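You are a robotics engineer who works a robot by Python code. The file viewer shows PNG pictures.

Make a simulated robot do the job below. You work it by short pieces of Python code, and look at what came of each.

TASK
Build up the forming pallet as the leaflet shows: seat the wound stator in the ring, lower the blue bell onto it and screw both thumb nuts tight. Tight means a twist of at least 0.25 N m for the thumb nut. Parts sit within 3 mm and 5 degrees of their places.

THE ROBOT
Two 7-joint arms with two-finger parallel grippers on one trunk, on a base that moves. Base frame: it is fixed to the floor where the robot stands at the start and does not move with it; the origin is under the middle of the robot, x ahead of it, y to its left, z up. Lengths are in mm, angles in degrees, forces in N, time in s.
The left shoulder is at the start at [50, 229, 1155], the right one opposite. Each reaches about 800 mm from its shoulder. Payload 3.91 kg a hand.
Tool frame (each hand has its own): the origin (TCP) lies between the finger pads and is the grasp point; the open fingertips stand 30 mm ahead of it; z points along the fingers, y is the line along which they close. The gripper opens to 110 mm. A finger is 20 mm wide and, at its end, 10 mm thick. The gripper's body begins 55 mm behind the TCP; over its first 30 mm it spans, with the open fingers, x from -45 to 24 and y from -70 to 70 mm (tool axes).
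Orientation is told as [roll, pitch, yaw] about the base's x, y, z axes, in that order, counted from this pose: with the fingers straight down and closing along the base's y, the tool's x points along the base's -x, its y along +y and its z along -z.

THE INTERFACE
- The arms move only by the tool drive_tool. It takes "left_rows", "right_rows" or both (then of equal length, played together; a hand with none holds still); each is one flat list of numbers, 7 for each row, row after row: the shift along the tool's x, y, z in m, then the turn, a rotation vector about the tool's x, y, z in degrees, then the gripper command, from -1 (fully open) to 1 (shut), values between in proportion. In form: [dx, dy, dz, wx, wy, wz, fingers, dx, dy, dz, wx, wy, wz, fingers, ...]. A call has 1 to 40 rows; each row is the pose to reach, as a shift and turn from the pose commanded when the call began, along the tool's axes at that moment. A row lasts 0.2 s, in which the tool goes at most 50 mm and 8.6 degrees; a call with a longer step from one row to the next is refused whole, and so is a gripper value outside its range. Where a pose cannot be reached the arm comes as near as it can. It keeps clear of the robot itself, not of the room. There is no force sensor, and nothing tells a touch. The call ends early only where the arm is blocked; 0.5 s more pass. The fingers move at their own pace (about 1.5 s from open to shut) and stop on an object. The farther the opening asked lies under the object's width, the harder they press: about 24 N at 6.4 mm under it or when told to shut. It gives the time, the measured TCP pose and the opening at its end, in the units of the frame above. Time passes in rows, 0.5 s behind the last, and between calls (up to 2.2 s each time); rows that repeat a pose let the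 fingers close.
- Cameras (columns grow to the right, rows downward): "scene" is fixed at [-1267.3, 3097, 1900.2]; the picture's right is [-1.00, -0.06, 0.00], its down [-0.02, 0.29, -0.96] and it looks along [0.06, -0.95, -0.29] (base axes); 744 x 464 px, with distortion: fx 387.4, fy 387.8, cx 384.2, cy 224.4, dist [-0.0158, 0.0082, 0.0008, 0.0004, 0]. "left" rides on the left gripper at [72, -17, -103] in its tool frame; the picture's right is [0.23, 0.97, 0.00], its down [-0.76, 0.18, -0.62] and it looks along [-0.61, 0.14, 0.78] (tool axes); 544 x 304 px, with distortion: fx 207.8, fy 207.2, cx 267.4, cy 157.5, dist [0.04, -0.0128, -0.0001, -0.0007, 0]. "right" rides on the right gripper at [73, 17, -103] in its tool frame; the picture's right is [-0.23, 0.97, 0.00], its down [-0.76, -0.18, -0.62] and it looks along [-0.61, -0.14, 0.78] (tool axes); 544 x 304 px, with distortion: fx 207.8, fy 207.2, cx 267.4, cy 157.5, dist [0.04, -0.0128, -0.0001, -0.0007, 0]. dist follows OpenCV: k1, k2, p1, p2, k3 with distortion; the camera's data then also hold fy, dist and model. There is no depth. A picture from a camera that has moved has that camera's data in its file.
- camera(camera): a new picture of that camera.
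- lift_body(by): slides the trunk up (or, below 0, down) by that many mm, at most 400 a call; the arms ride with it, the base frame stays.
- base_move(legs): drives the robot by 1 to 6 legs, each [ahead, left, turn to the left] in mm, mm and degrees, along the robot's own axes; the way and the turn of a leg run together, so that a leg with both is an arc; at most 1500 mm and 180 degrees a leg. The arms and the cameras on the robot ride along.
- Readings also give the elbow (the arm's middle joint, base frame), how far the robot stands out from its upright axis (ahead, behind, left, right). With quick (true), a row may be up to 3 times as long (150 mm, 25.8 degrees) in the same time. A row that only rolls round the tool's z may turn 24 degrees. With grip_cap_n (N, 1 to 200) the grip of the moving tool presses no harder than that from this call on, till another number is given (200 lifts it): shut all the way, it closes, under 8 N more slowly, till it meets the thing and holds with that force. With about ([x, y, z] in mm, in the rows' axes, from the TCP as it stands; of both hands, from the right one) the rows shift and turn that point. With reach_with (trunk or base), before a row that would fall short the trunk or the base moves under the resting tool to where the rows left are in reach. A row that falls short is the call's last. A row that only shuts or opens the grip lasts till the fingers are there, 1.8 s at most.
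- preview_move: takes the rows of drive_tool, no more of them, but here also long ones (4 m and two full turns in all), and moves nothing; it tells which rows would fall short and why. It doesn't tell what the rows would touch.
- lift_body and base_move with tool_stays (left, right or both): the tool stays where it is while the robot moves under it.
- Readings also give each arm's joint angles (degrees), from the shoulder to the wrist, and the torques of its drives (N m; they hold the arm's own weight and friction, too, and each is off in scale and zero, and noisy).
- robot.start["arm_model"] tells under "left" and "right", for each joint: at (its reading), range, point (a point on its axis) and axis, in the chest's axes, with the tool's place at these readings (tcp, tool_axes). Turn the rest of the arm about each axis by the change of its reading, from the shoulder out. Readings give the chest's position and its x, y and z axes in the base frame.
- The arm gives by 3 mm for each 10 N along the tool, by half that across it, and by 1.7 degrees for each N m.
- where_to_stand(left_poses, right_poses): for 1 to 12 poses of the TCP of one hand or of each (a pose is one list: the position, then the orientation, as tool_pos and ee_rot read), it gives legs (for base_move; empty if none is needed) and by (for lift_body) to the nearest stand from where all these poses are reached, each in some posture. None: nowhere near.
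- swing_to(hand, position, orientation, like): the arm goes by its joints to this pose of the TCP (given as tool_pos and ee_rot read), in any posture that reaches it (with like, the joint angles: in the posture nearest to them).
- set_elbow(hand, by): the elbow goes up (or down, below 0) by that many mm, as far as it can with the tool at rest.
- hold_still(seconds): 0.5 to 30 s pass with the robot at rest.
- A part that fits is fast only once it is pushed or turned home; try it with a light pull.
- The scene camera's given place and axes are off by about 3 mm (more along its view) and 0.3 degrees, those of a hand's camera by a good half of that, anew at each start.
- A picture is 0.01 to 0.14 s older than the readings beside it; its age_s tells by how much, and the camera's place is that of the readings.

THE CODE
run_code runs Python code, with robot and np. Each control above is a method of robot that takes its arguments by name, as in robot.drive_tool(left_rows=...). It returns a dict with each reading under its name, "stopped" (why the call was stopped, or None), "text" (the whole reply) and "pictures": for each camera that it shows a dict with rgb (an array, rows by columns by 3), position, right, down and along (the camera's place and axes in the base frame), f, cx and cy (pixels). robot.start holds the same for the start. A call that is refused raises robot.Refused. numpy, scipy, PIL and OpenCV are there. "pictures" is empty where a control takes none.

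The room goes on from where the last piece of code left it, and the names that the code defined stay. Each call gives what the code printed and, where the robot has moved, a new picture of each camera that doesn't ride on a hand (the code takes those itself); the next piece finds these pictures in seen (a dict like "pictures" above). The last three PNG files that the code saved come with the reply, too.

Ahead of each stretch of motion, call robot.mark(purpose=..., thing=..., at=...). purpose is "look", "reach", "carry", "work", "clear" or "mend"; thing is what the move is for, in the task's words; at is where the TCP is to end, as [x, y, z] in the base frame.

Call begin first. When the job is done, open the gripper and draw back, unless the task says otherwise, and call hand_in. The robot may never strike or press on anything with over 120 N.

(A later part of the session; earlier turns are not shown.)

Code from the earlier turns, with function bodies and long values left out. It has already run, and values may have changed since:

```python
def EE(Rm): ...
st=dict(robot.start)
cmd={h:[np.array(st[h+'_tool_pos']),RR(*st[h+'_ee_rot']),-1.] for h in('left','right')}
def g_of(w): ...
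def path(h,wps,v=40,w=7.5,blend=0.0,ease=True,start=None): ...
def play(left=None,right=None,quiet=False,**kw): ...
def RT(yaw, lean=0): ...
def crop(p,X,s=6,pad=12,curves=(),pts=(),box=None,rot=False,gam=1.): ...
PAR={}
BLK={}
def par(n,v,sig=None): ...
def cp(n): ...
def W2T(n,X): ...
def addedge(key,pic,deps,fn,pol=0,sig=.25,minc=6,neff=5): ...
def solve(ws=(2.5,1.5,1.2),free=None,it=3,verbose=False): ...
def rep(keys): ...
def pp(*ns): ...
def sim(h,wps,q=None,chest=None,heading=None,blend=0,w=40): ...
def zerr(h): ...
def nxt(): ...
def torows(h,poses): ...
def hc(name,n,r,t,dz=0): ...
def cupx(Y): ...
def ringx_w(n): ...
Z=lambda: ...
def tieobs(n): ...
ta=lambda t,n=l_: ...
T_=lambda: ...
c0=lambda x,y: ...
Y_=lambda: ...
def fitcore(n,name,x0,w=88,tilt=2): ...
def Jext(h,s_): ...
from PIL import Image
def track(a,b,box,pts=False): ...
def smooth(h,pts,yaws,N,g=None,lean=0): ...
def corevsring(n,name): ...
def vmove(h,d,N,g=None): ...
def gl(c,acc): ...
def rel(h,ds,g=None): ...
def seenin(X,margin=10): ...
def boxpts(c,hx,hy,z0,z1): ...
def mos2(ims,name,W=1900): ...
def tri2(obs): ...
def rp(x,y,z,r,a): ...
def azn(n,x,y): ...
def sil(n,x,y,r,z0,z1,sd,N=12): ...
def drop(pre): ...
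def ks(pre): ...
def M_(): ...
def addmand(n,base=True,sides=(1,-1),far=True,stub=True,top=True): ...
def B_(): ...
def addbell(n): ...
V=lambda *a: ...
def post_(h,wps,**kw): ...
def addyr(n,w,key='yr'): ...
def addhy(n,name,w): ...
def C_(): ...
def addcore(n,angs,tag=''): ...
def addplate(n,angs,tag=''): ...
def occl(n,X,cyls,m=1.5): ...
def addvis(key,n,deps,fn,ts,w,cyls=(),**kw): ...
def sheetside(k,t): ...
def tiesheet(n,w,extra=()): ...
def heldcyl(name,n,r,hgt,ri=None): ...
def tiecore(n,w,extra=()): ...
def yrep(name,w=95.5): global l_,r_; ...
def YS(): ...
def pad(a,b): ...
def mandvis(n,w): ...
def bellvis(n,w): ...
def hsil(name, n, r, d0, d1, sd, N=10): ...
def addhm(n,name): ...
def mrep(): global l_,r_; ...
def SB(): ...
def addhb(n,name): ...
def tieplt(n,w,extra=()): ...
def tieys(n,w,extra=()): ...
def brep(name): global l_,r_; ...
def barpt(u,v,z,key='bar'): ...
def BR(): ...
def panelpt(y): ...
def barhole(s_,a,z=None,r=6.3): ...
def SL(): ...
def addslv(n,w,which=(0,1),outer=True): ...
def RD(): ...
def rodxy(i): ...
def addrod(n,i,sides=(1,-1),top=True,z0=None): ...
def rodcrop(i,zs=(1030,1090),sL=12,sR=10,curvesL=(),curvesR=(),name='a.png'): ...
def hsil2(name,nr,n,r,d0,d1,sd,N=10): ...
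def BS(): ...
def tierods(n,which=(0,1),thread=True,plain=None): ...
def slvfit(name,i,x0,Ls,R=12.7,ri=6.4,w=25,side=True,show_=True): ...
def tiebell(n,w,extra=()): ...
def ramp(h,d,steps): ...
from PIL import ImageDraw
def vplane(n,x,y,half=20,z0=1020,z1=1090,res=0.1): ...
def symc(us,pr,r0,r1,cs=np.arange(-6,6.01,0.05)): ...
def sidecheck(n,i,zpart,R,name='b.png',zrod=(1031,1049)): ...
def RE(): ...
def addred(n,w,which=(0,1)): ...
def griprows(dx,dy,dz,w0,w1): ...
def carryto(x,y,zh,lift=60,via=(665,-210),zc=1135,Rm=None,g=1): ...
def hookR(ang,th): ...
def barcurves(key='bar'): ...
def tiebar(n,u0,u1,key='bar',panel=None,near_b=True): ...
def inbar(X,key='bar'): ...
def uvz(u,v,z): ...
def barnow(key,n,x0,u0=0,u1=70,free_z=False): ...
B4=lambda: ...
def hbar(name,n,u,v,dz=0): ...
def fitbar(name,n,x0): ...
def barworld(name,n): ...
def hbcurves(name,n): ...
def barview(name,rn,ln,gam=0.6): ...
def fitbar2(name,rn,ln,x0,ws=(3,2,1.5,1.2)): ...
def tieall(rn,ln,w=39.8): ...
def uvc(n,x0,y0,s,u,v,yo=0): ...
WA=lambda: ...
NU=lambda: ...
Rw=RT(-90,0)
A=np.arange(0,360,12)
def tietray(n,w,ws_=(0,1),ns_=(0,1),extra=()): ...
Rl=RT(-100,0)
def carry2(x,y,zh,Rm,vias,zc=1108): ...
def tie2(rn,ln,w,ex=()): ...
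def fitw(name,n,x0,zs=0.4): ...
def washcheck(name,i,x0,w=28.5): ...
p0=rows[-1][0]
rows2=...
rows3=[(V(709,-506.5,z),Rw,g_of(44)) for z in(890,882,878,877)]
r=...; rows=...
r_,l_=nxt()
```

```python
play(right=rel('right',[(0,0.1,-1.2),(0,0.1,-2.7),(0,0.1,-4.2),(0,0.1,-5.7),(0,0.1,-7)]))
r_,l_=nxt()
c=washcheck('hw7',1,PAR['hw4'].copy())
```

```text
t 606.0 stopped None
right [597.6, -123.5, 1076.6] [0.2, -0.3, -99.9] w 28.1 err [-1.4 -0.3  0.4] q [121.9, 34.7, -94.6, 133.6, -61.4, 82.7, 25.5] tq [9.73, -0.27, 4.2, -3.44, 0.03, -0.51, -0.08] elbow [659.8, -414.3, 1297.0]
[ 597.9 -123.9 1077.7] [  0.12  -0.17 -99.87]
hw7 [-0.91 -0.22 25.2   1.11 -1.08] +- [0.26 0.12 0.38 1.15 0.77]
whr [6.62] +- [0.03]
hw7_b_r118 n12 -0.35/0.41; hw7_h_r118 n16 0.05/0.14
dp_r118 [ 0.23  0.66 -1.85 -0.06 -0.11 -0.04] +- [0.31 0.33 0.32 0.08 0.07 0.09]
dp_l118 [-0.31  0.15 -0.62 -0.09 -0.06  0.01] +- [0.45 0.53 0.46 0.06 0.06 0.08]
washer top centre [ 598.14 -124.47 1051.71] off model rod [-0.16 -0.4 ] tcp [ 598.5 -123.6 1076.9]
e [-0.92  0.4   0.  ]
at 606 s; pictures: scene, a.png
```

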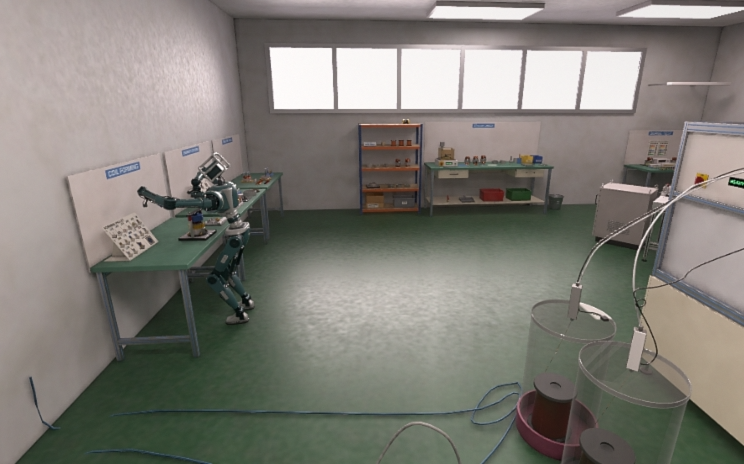

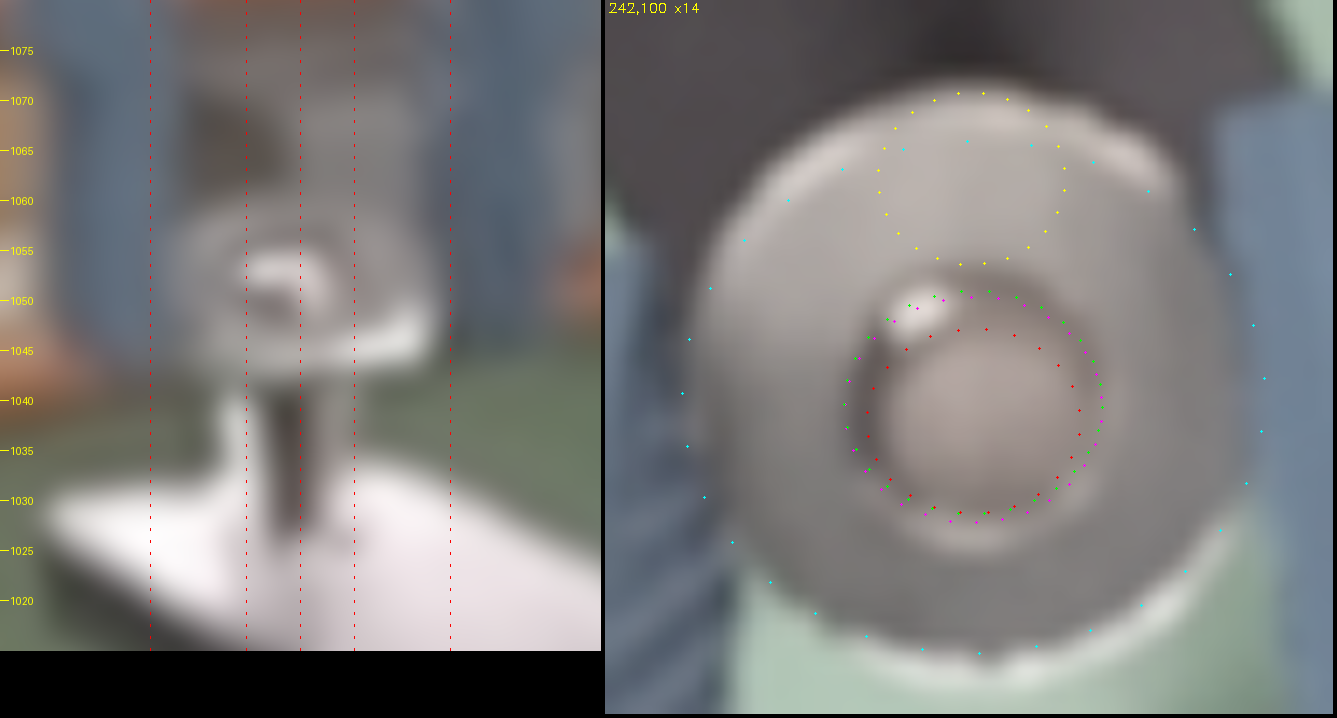

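```python
name='hw8';n=r_
best=None
for t0 in(15,25,35):
    par(name,[-0.9,0.2,25.3,0,-t0],[2,1,1.0,1,10]); drop(name+'_')
    print(t0,hc(name,n,15,[0,180]).round(1))
par(name,[-0.9,0.2,25.3,0,-22],[1,1,1.0,1,15]); drop(name+'_')
addedge(f'{name}_b_{n}',n,[name],lambda:hc(name,n,WA()[5]-0.1,np.arange(140,236,8)),neff=5)
addedge(f'{name}_a_{n}',n,[name],lambda:hc(name,n,WA()[5]-0.1,np.arange(-50,56,8)),neff=5)
solve(ws=(3,1.5,1.0),free=[name]); pp(name); rep(ks(name+'_'))
x,y=rodxy(1)
print(hc(name,n,6.6,[0,180]).round(1),hc(name,n,6.6,[0,180],3).round(1),x,y)
cv_=[rp(x,y,RD()[4],RD()[5],np.arange(0,360,15)),hc(name,r_,WA()[5],A),hc(name,r_,6.6,A),hc(name,r_,WA()[5],A,3)]
mos2([crop(cp(r_),hc(name,r_,18,A),s=14,pad=2,curves=cv_),crop(cp(r_),hc(name,r_,18,A),s=14,pad=2),crop(cp(l_),boxpts((x,y),22,22,1025,1070),s=20,pad=2,curves=cv_,rot=True),crop(cp(l_),boxpts((x,y),22,22,1025,1070),s=20,pad=2,rot=True)],'a.png')
```

```text
15 [[ 601.1 -110.3 1047.7]
 [ 596.1 -138.8 1055.5]]
25 [[ 600.9 -111.1 1045.2]
 [ 596.2 -137.9 1058. ]]
35 [[ 600.7 -112.4 1043. ]
 [ 596.4 -136.6 1060.2]]
hw8 [ 2.000e-02 -8.000e-02  2.623e+01  6.000e-01 -1.657e+01] +- [0.41 0.18 0.81 0.95 2.14]
hw8_b_r118 n12 0.02/0.20; hw8_a_r118 n14 0.05/0.13
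[[ 599.5 -117.3 1048.8]
 [ 597.4 -129.8 1052.6]] [[ 599.4 -118.2 1045.9]
 [ 597.2 -130.6 1049.7]] 598.2962887162347 -124.066668092738
at 606 s; pictures: a.png
```

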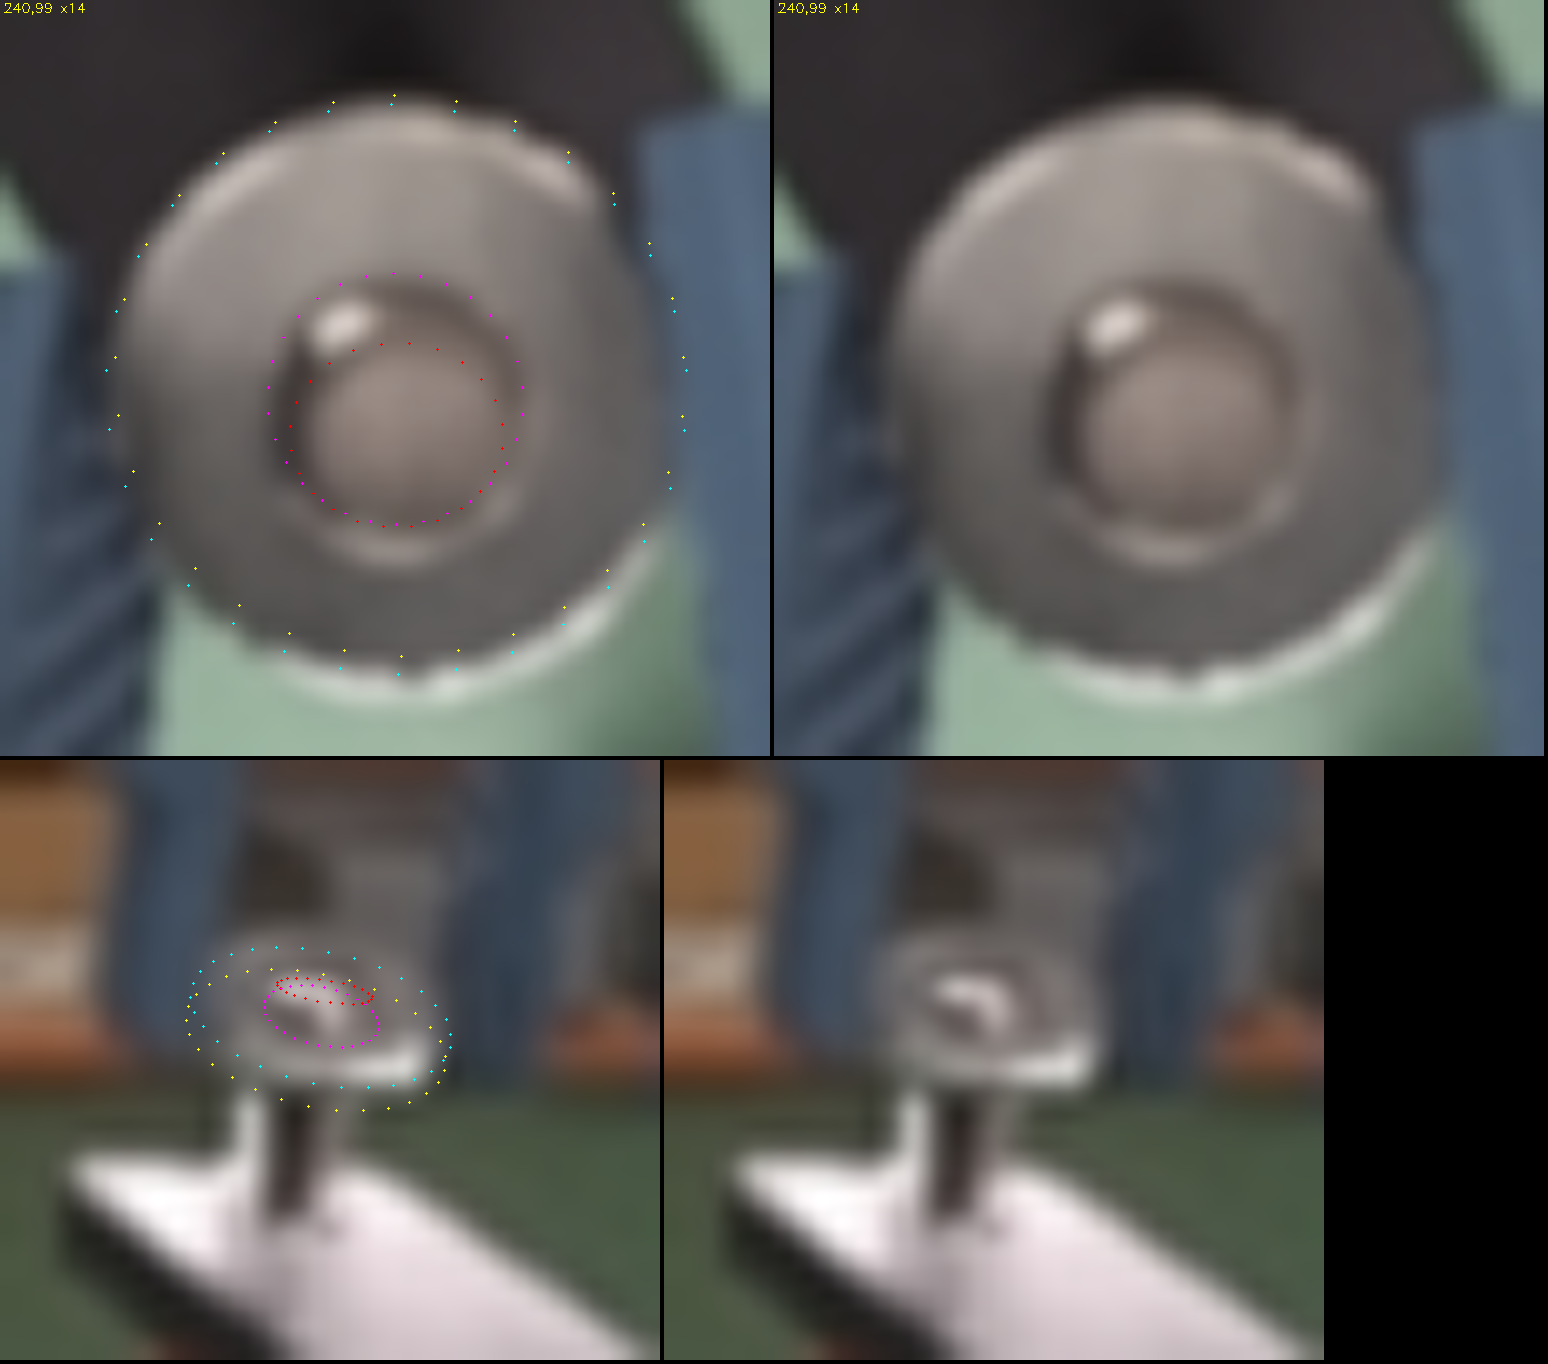

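```python
play(right=rel('right',[(-0.1,-0.7,-1),(-0.1,-0.9,-3),(-0.1,-0.9,-5.5),(-0.1,-0.9,-7.5)]))
r_,l_=nxt()
x,y=rodxy(1)
mos2([crop(cp(r_),hc('hw8',r_,22,A),s=12,pad=2),crop(cp(l_),boxpts((x,y),22,22,1025,1070),s=20,pad=2,rot=True)],'a.png')
```

```text
t 607.0 stopped None
right [597.9, -125.1, 1070.3] [0.2, 0.0, -99.9] w 28.1 err [-1.  -1.   1.6] q [121.1, 34.9, -95.3, 134.5, -62.9, 81.8, 26.1] tq [10.05, -0.97, 4.05, -2.77, 0.45, -0.15, -0.07] elbow [661.8, -414.5, 1295.7]
[ 597.5 -124.5 1070.1] [ 1.000e-01  2.000e-02 -9.988e+01]
at 607 s; pictures: scene, a.png
```

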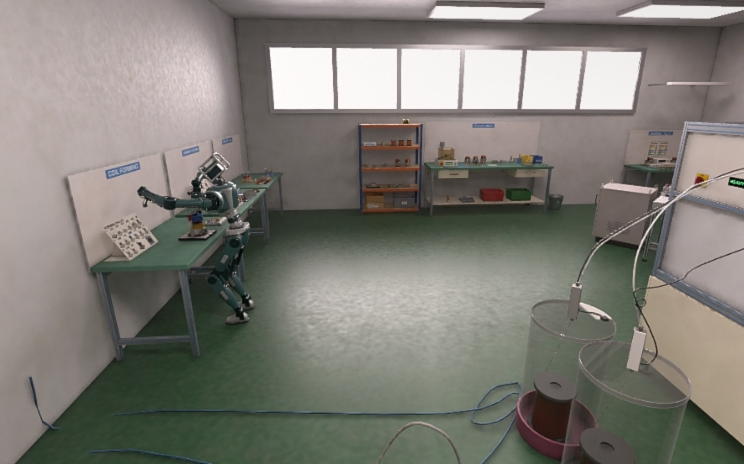

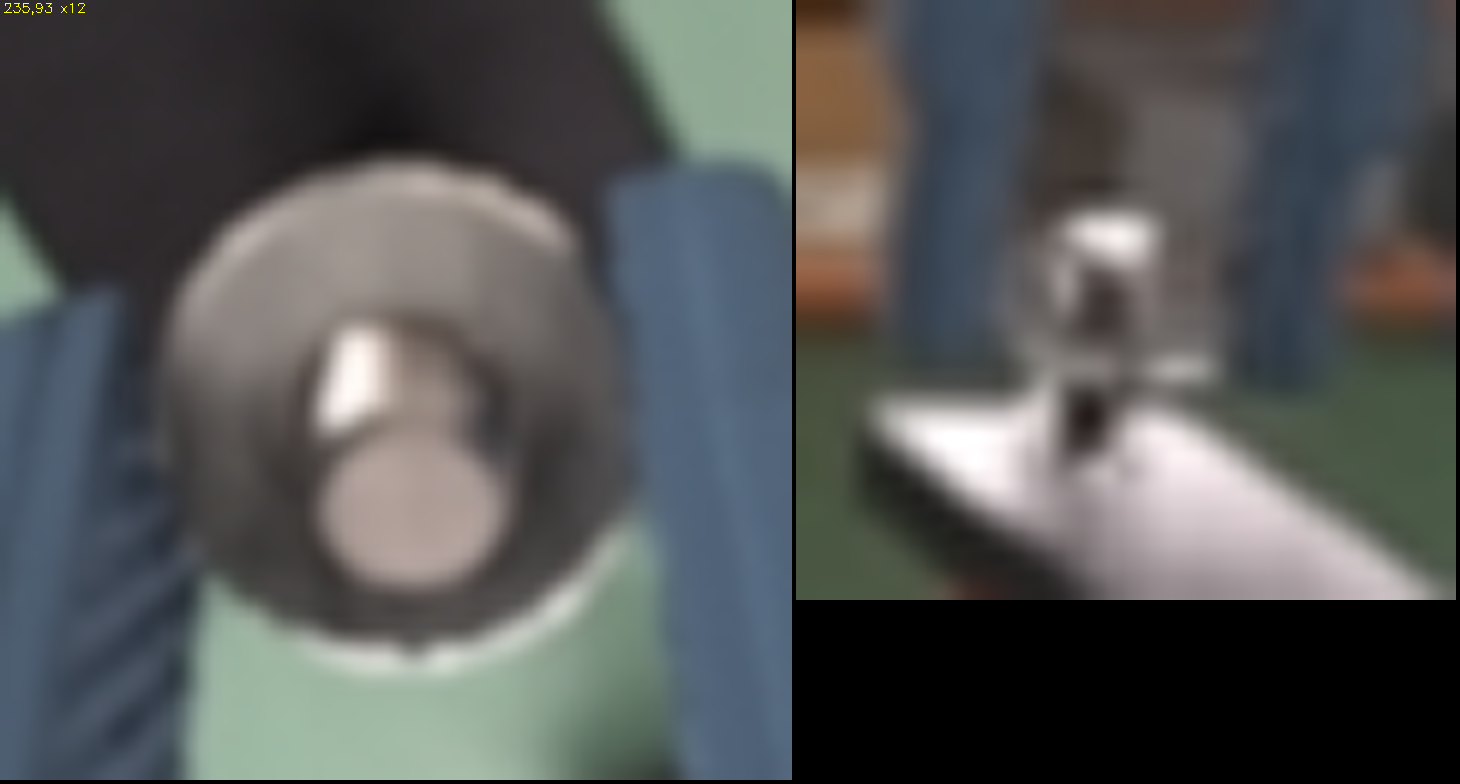

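```python
play(right=ramp('right',(0,0,-9.6),[3,3.5,2,1.1]))
print(zerr('right'))
robot.mark(purpose='clear',thing='second washer',at=[600,-126,1100])
Rn=RT(-85,0)
rows=rel('right',[(0,0,0,g_of(42)),(0,0,8,g_of(46)),(0,0,28,g_of(50))])
p0=rows[-1][0]
rows2=path('right',[(p0+V(4,-6,22),Rl,g_of(52)),(V(660,-230,1085),Rl,g_of(52)),(V(675,-400,990),Rn,g_of(52)),(V(650,-495,925),Rn,g_of(52)),(V(649.8,-502.2,902),Rn,g_of(52))],v=40,blend=30,start=rows[-1],ease=False)
rows3=[(V(649.8,-502.2,z),Rn,g_of(52)) for z in(888,880,876,875)]
r=robot.preview_move(right_rows=torows('right',rows+rows2+rows3)); print(r['text'])
if 'every row' in r['text']:
    play(right=rows,quiet=True)
    robot.mark(purpose='reach',thing='first thumb nut',at=[649.8,-502.2,846])
    play(right=rows2+rows3)
    r_,l_=nxt()
    tietray(r_,52,ws_=())
    solve(ws=(4,2,1.2),free=['dp_'+r_]); pp('dp_'+r_); rep([k for k in BLK if k.endswith(r_)])
    print(cp(r_)['tcp'], W2T(r_,V(NU()[2],NU()[3],NU()[4])))
    cv_=[rp(NU()[2*i],NU()[2*i+1],NU()[4],r,A) for i in(0,1) for r in NU()[5:7]]+[rp(NU()[2],NU()[3],817,NU()[5],A)]
    mos2([crop(cp(r_),boxpts((635,-485),45,50,812,830),s=8,curves=cv_),crop(cp(l_),boxpts((590,-25),40,125,970,1070),s=7,pad=4,rot=True,gam=0.7)],'a.png')
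```

```text
t 608.1 stopped None
right [598.2, -123.4, 1059.2] [0.1, -0.1, -100.0] w 28.1 err [-0.7  0.7  0.1] q [120.0, 34.7, -96.4, 135.1, -64.7, 80.9, 26.6] tq [10.36, -0.61, 4.24, -3.14, 0.04, -0.16, -0.08] elbow [664.9, -415.1, 1290.0]
0.09999999999990905
every row is in reach
t 612.7 stopped None
right [649.1, -501.3, 876.3] [0.3, 0.0, -85.0] w 52.0 err [-0.7  0.9  1.3] q [104.3, 111.1, -119.6, 122.3, -103.3, 78.9, -71.5] tq [1.32, -2.64, 5.21, 1.44, 0.02, -0.17, -0.05] elbow [370.0, -601.6, 1126.1]
[ 649.5 -501.9  876.4] [ 2.000e-01  3.000e-02 -8.493e+01]
dp_r120 [ 0.44 -0.29 -0.42 -0.08 -0.16 -0.1 ] +- [0.16 0.17 0.32 0.11 0.11 0.09]
nu0or120#0_r120 n15 0.40/0.40; nu0ir120#0_r120 n18 0.46/0.46; nu1or120#0_r120 n19 -0.17/0.20; nu1ir120#0_r120 n18 0.65/0.65
[ 650.44074365 -502.87669659  876.06634062] [[ 0.23811507 -0.81929558 47.87306222]]
scaled 0.8911777877295118
at 613 s; pictures: scene, a.png
```

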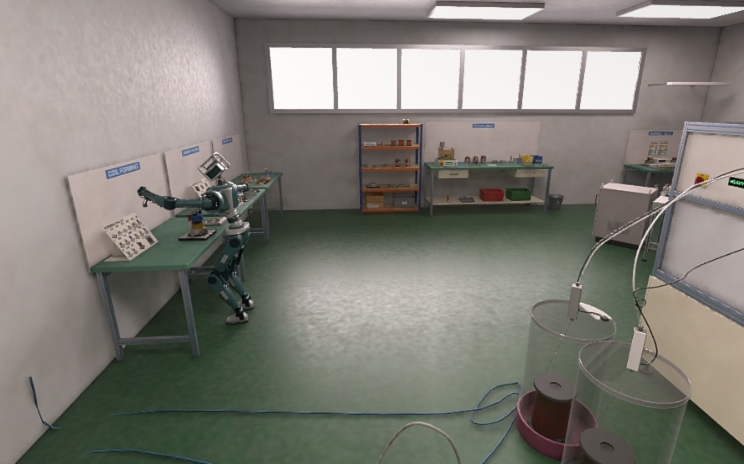

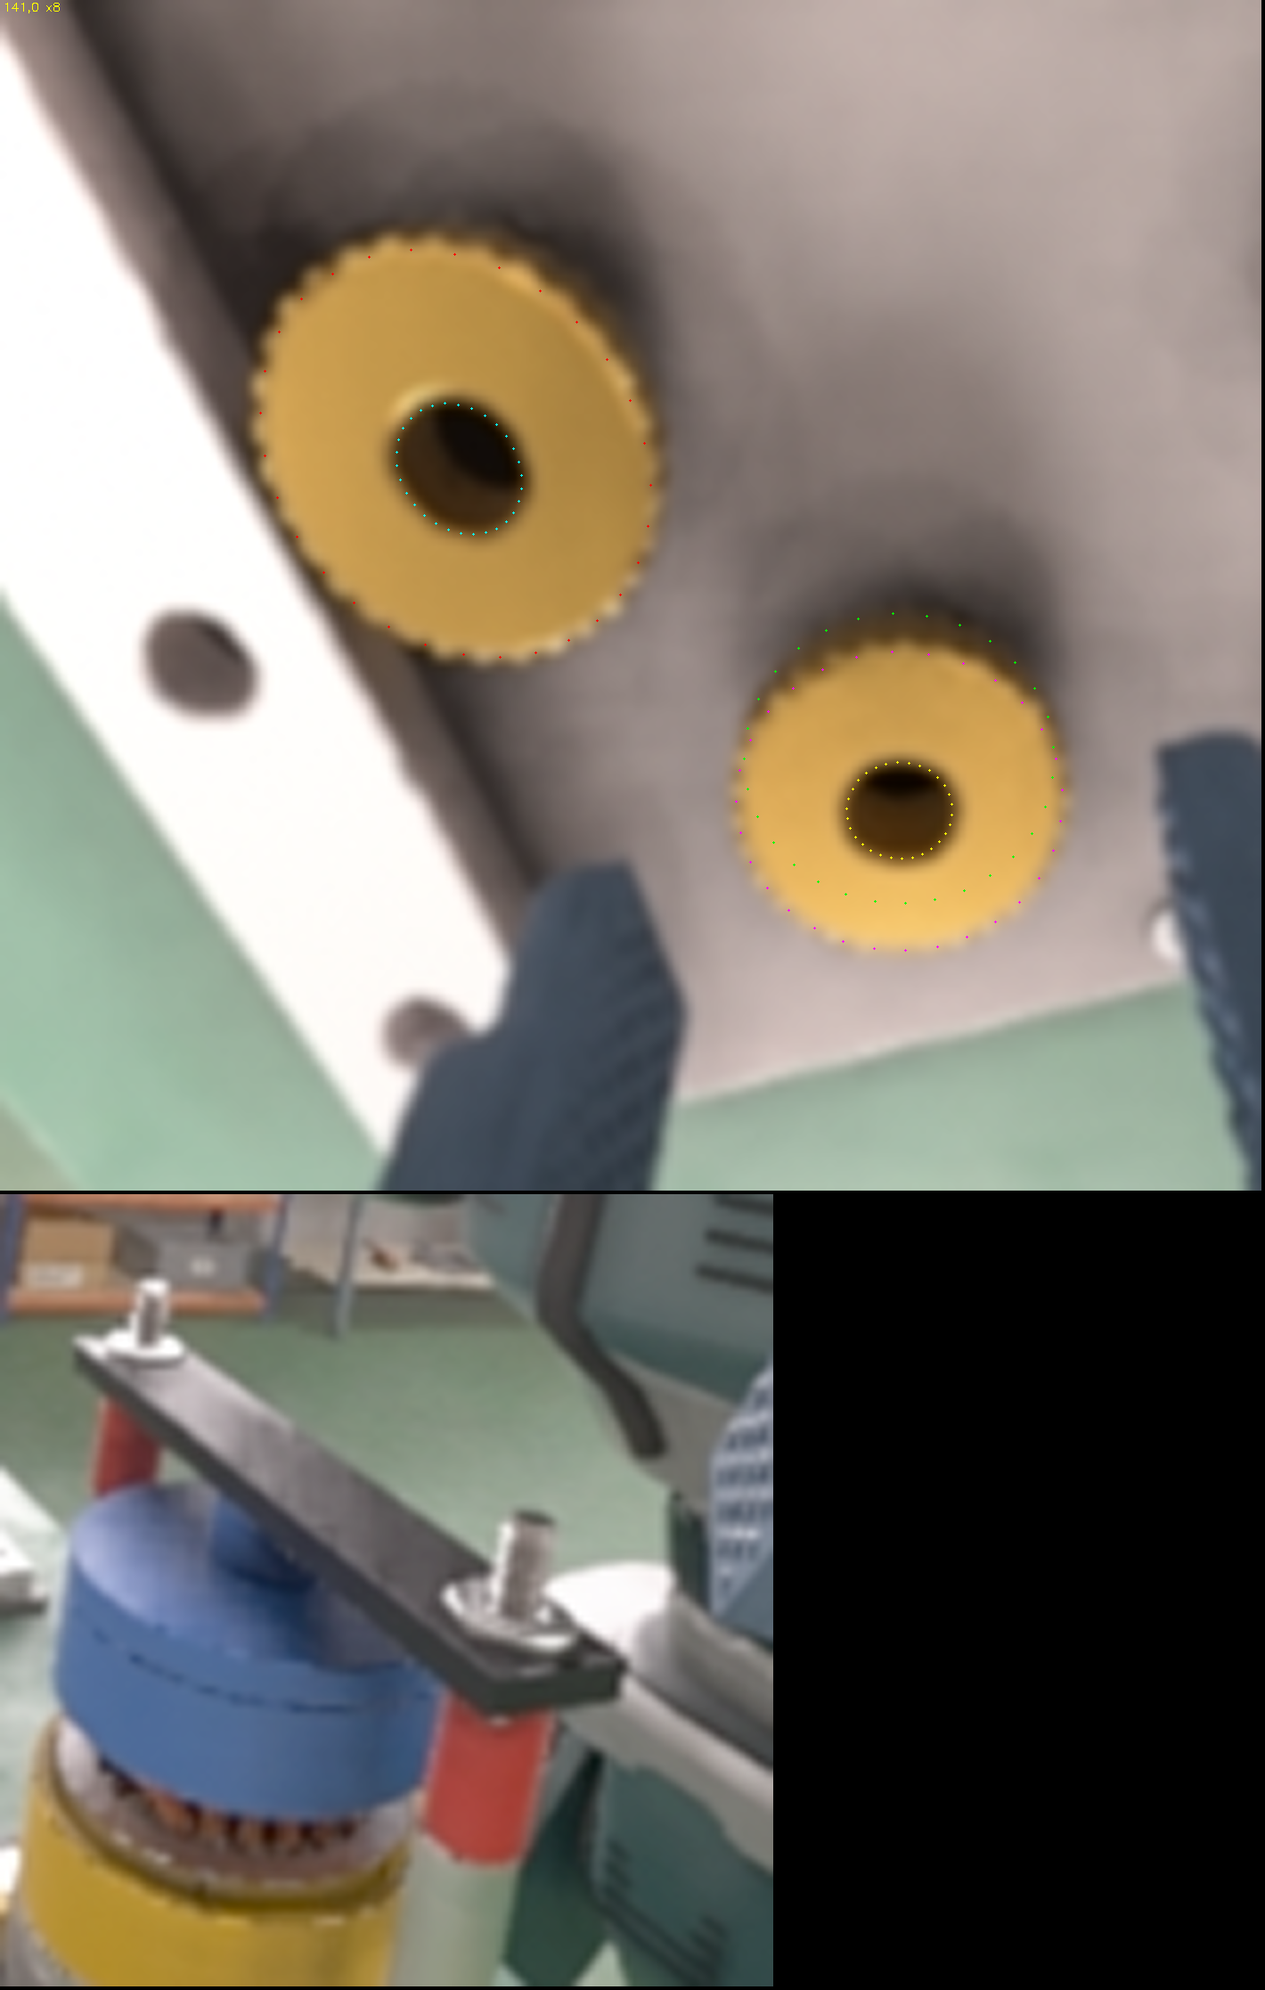

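```python
par('n2',[649.8,-502.7,828.2,18.6,6.4],[1,1,0.4,1,1]); N2=lambda:PAR['n2']; drop('n2')
n=r_
addedge(f'n2o_{n}',n,['n2'],lambda:rp(*N2()[:4],np.arange(0,360,8)),neff=8)
addedge(f'n2i_{n}',n,['n2'],lambda:rp(*N2()[:3],N2()[4],np.arange(0,360,15)),neff=6)
solve(ws=(2,1.2,1.0),free=['n2']); pp('n2'); rep(ks('n2'))
t=W2T(r_,N2()[:3])[0]; print(t)
d=cmd['right'][1]@V(t[0],t[1],0); print(d)
play(right=griprows(d[0],d[1],-(t[2]-19.5),50,43)[:7])
r_,l_=nxt()
def fitn(name,n,x0,zs=0.4):
    par(name,x0,[2,1,zs,1.5,1]); drop(name+'_')
    addedge(f'{name}_b_{n}',n,[name,'nr'],lambda:hc(name,n,PAR['nr'][0],np.arange(140,226,6)),neff=5)
    addedge(f'{name}_a_{n}',n,[name,'nr'],lambda:hc(name,n,PAR['nr'][0],np.arange(-50,56,6)),neff=5)
    addedge(f'{name}_h_{n}',n,[name,'nr'],lambda:hc(name,n,PAR['nr'][1],np.arange(0,360,15)),neff=8)
    solve(ws=(3,1.5,1.0),free=[name,'nr']); pp(name,'nr'); rep(ks(name+'_'))
par('nr',[N2()[3],N2()[4]],[0.2,0.2])
tietray(r_,37,ws_=(),ns_=(0,)); solve(ws=(3,1.5,1.2),free=['dp_'+r_]); print(W2T(r_,N2()[:3]))
fitn('hn0',r_,[0,0,W2T(r_,N2()[:3])[0][2],0,0])
mos2([crop(cp(r_),hc('hn0',r_,32,A),s=8,pad=5,curves=[hc('hn0',r_,PAR['nr'][0],A),hc('hn0',r_,PAR['nr'][1],A),hc('hn0',r_,PAR['nr'][0],A,12),hc('hn0',r_,PAR['nr'][1],A,16)])],'a.png')
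```

```text
n2 [ 649.83 -502.92  828.21   18.01    6.39] +- [0.09 0.22 0.39 0.1  0.09]
n2o_r120 n35 -0.06/0.20; n2i_r120 n24 0.01/0.15
[ 2.79162520e-02 -8.32451822e-01  4.78570404e+01]
[-0.83171715 -0.04474293  0.        ]
t 614.7 stopped None
right [649.4, -503.5, 849.3] [0.2, -0.1, -84.9] w 36.0 err [ 0.4 -1.3  2.7] q [102.1, 108.9, -123.9, 120.2, -105.3, 72.7, -70.6] tq [2.05, -1.84, 5.1, 1.28, 0.1, -0.07, -0.1] elbow [383.9, -601.8, 1131.2]
[ 649.5 -503.4  847.8] [ 1.200e-01 -2.000e-02 -8.484e+01]
[[ 0.76766013  0.29771576 18.92022327]]
hn0 [ 1.35  0.05 18.76  1.17 -0.21] +- [0.23 0.1  0.38 0.84 0.74]
nr [18.3   6.48] +- [0.12 0.08]
hn0_b_r121 n15 0.24/0.36; hn0_a_r121 n17 -0.14/0.14; hn0_h_r121 n24 -0.00/0.40
at 615 s; pictures: scene, a.png
```

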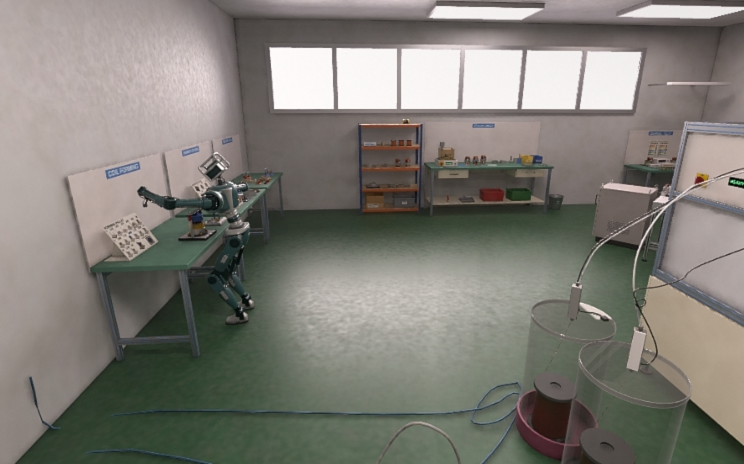

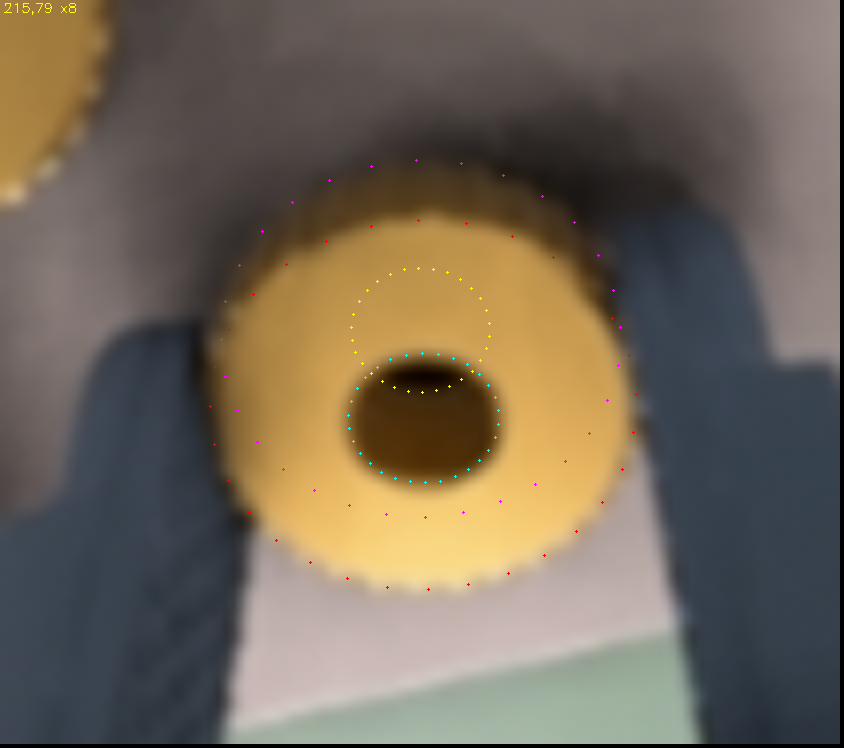

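```python
def carry3(x,y,zh,yaws,vias,zc=1114,v=36):
    pr=cmd['right'][0].copy()
    rows=rel('right',[(0,0,3),(0,0,11),(0,0,28)])
    wps=[(pr+V(4,4,65),RT(yaws[0]),1)]+[(V(*vv),RT(yy),1) for vv,yy in zip(vias,yaws[1:])]+[(V(x,y,zc),RT(yaws[-1]),1)]
    rows+=path('right',wps,v=v,w=8.2,blend=30,start=rows[-1])
    rows+=[(V(x,y,zh+(zc-zh)*a),RT(yaws[-1]),1) for a in(0.55,0.22,0.06,0)]
    return rows
rows=carry3(582.6,75.3,1091.5,[-77,-10,65,90],[(690,-260,1070),(645,-10,1120)])
print(len(rows)); r=robot.preview_move(right_rows=torows('right',rows)); print(r['text'])
print(np.c_[np.round([x[0] for x in rows]),[EE(x[1])[2] for x in rows]].round())
q=sim('right',[(x[0],x[1]) for x in rows[3::4]]+[(rows[-1][0],rows[-1][1])])
```

```text
30
every row is in reach
[[ 649. -502.  850.  -85.]
 [ 649. -502.  858.  -85.]
 [ 649. -502.  875.  -85.]
 [ 651. -500.  892.  -81.]
 [ 655. -484.  919.  -74.]
 [ 659. -458.  939.  -66.]
 [ 664. -429.  957.  -58.]
 [ 668. -401.  976.  -50.]
 [ 673. -373.  995.  -42.]
 [ 677. -344. 1014.  -34.]
 [ 681. -316. 1033.  -26.]
 [ 686. -287. 1052.  -18.]
 [ 688. -259. 1067.  -10.]
 [ 685. -233. 1075.   -2.]
 [ 680. -206. 1081.    6.]
 [ 675. -179. 1086.   14.]
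 [ 671. -153. 1091.   22.]
 [ 666. -126. 1097.   30.]
 [ 661. -100. 1102.   38.]
 [ 656.  -73. 1107.   46.]
 [ 652.  -46. 1113.   54.]
 [ 645.  -20. 1117.   62.]
 [ 632.    7. 1119.   70.]
 [ 612.   34. 1117.   78.]
 [ 593.   62. 1115.   86.]
 [ 583.   75. 1114.   90.]
 [ 583.   75. 1104.   90.]
 [ 583.   75. 1096.   90.]
 [ 583.   75. 1093.   90.]
 [ 583.   75. 1092.   90.]]
[ 583.   75. 1092.] [ 0.  0. 90.] q [ 111.   -4.  -84.   99.  -69.   91. -156.] err 0 elbow [ 686. -207. 1269.] hand {'rodL': 16, 'rodR': 43} arm {}
at 615 s; pictures: scene
```

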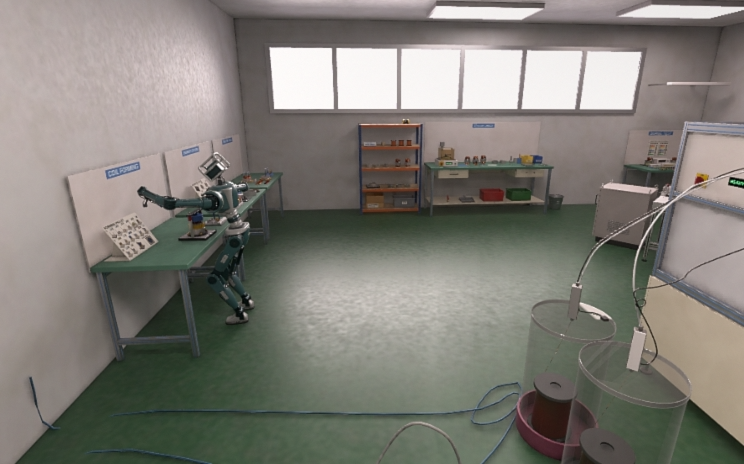

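```python
robot.mark(purpose='carry',thing='first thumb nut',at=[582.6,75.3,1086])
play(right=rows)
r_,l_=nxt()
def nutcheck(name,i,x0,w=36,fit=True):
    if fit: fitn(name,r_,x0)
    c=hc(name,r_,0,0)[0]
    tie2(r_,l_,w,[(c[0],c[1],19,c[2]-16,c[2])])
    c=hc(name,r_,0,0)[0]; cb=hc(name,r_,0,0,16)[0]
    print('nut top centre',c.round(2),'bottom off model rod',(cb[:2]-rodxy(i)).round(2),'tcp',cp(r_)['tcp'].round(1))
    x,y=rodxy(i)
    us,zs,im,e=vplane(l_,x,y,half=32,z0=1015,z1=1085)
    I=Image.fromarray((255*(np.clip(im,0,255)/255)**0.7).astype(np.uint8)); d=ImageDraw.Draw(I)
    for s_ in(-18.3,-5.4,0,5.4,18.3):
        for yy in range(0,700,12): d.line([(s_+32)*10,yy,(s_+32)*10,yy+2],fill=(255,0,0))
    for z in range(1020,1085,5): d.line([0,(1085-z)*10,8,(1085-z)*10],fill=(255,255,0)); d.text((10,(1085-z)*10-5),str(z),fill=(255,255,0))
    print('e',e.round(2))
    cv_=[rp(x,y,RD()[4],RD()[5],np.arange(0,360,15)),hc(name,r_,PAR['nr'][0],A),hc(name,r_,PAR['nr'][1],A),rp(x,y,1029.3,RD()[5],np.arange(0,360,15)),rp(x,y,1029.3,15,A)]
    X=np.vstack([hc(name,r_,20,A),rp(x,y,1026,22,A)])
    cl=[hc(name,r_,PAR['nr'][0],A),hc(name,r_,PAR['nr'][0],A,12)]
    mos2([np.array(I),crop(cp(r_),X,s=11,pad=2,curves=cv_,gam=0.7),crop(cp(l_),boxpts((x,y),24,24,1025,1080),s=12,pad=2,curves=cl,rot=True,gam=0.7)],'a.png')
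    return c
c=nutcheck('hn1',0,PAR['hn0'].copy())
print(st["right joints allow a turn about the tool's z of"])
```

```text
t 621.0 stopped None
right [582.1, 76.1, 1093.2] [0.0, 0.1, 90.0] w 36.0 err [-0.5  0.8  1.7] q [111.1, -4.0, -84.4, 98.9, -68.6, 90.8, -156.3] tq [12.66, 2.09, 5.93, -2.8, 0.06, -0.11, -0.07] elbow [682.7, -204.8, 1271.7]
[ 582.6   76.3 1092.8] [-7.000e-02  2.100e-01  9.002e+01]
hn1 [ 1.71  0.4  18.76 -0.21  0.21] +- [0.22 0.1  0.37 0.8  0.55]
nr [18.33  6.36] +- [0.06 0.06]
hn1_b_r122 n15 0.01/0.12; hn1_a_r122 n15 -0.09/0.20; hn1_h_r122 n22 0.15/0.32
dp_r122 [-0.2  -1.19 -0.53  0.08  0.01 -0.05] +- [0.31 0.29 0.36 0.06 0.06 0.07]
dp_l122 [-0.26  0.24 -0.56 -0.09 -0.06  0.01] +- [0.45 0.52 0.46 0.06 0.06 0.08]
nut top centre [ 582.62   73.58 1073.06] bottom off model rod [ 0.43 -0.2 ] tcp [ 583.    75.4 1091.8]
e [-0.75  0.67  0.  ]
[260.0, -20.0]
at 621 s; pictures: scene, a.png
```

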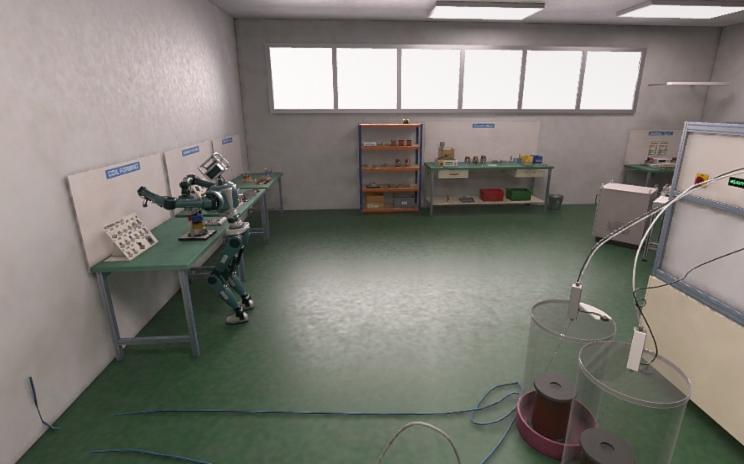

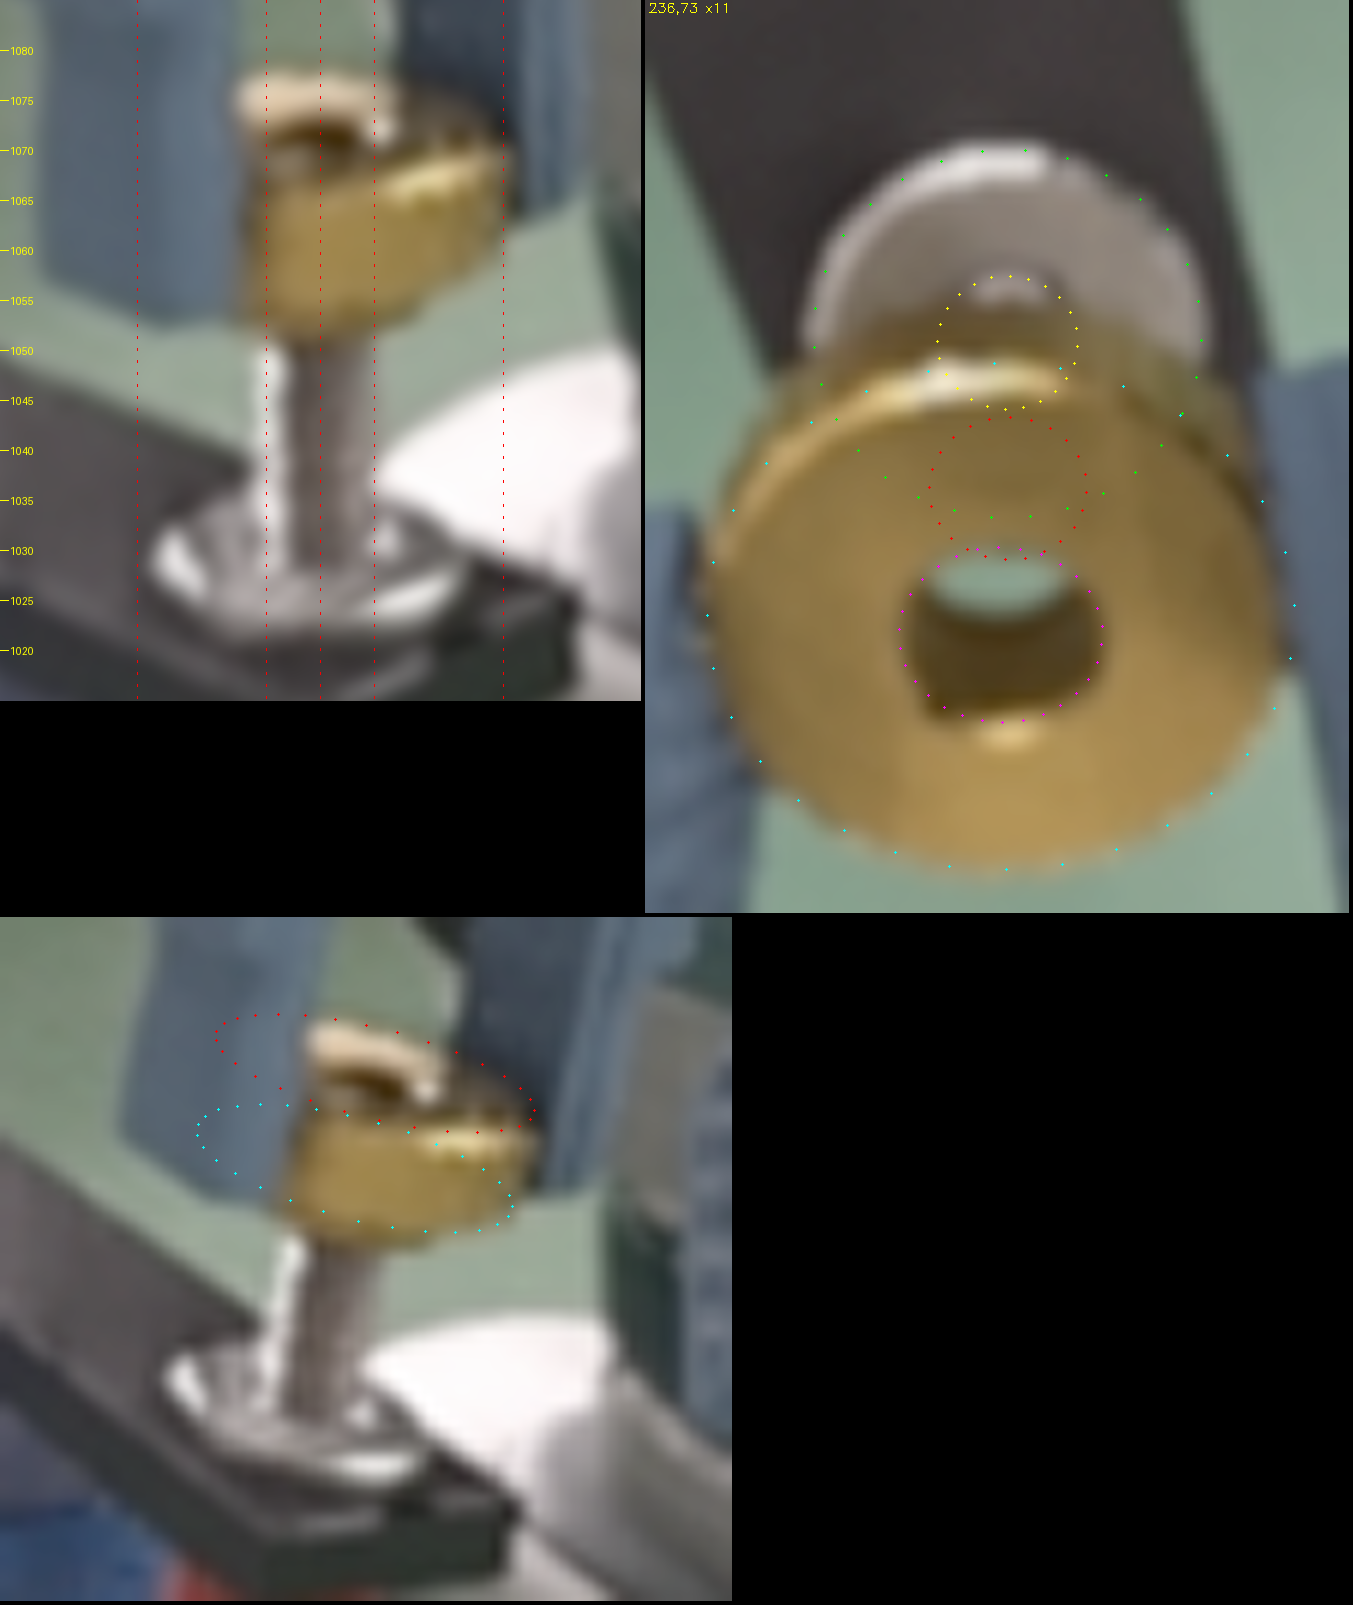

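```python
print(robot.start['arm_model']['right'].keys() if hasattr(robot.start['arm_model']['right'],'keys') else '')
print(str(robot.start['arm_model']['right'])[:1500])
play(right=rel('right',[(-0.1,-0.1,-1),(-0.2,-0.2,-2),(-0.2,-0.2,-3),(-0.2,-0.2,-4)]))
r_,l_=nxt()
c=nutcheck('hn2',0,PAR['hn1'].copy())
def rollrows(total,dz,step=23.6,g=1):
    n=int(np.ceil(abs(total)/step)); out=[]
    for k in range(1,n+1): out+=[0,0,dz*k/n/1000,0,0,total*k/n,g]
    return out
print(robot.preview_move(right_rows=rollrows(325,2))['text'])
```

```text
dict_keys(['at', 'range', 'point', 'axis', 'slides', 'tcp', 'tool_axes'])
{'at': [-10.58, 126.61, 33.32, 123.78, -49.76, 84.59, -133.81], 'range': [[-66.0, 170.0], [-23.0, 147.0], [-147.0, 147.0], [2.0, 144.0], [-164.0, 164.0], [-115.0, 115.0], [-172.0, 172.0]], 'point': [[50.0, -164.6, 0.0], [50.0, -229.0, 0.0], [60.2, -303.7, 54.5], [102.0, -471.3, 187.3], [180.0, -412.0, 191.2], [320.6, -265.4, 172.2], [320.6, -265.4, 117.2]], 'axis': [[0.0, -1.0, 0.0], [-0.983, 0.0, 0.1836], [0.1095, -0.8028, 0.5862], [-0.4167, 0.4983, 0.7603], [0.6892, 0.7186, -0.0932], [-0.7217, 0.6922, 0.0005], [0.0005, 0.0012, -1.0]], 'slides': [False, False, False, False, False, False, False], 'tcp': [320.7, -265.2, -17.8], 'tool_axes': [[-1.0, -0.0001, -0.0005], [-0.0001, 1.0, 0.0012], [0.0005, 0.0012, -1.0]]}
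t 622.0 stopped None
right [581.5, 75.4, 1088.3] [0.0, 0.1, 90.0] w 36.0 err [-0.9  0.3  0.8] q [110.8, -4.0, -84.7, 99.2, -68.9, 90.4, -156.0] tq [12.54, 1.91, 5.95, -2.81, 0.04, -0.1, -0.08] elbow [688.4, -207.1, 1272.1]
[ 581.6   75.7 1088.5] [-4.000e-02  2.200e-01  9.004e+01]
hn2 [ 1.78  0.42 18.72 -0.63  0.5 ] +- [0.21 0.1  0.37 0.79 0.51]
nr [18.34  6.35] +- [0.04 0.04]
hn2_b_r123 n15 -0.01/0.14; hn2_a_r123 n15 -0.02/0.17; hn2_h_r123 n22 0.07/0.23
dp_r123 [ 0.46 -0.8  -0.67  0.15 -0.   -0.07] +- [0.31 0.28 0.35 0.06 0.06 0.07]
dp_l123 [-0.32  0.2  -0.61 -0.09 -0.06  0.01] +- [0.45 0.53 0.46 0.06 0.06 0.08]
nut top centre [ 581.78   73.44 1069.39] bottom off model rod [-0.54 -0.41] tcp [ 582.2   75.3 1088.1]
e [-0.75  0.67  0.  ]
every row is in reach
at 622 s; pictures: scene, a.png
```

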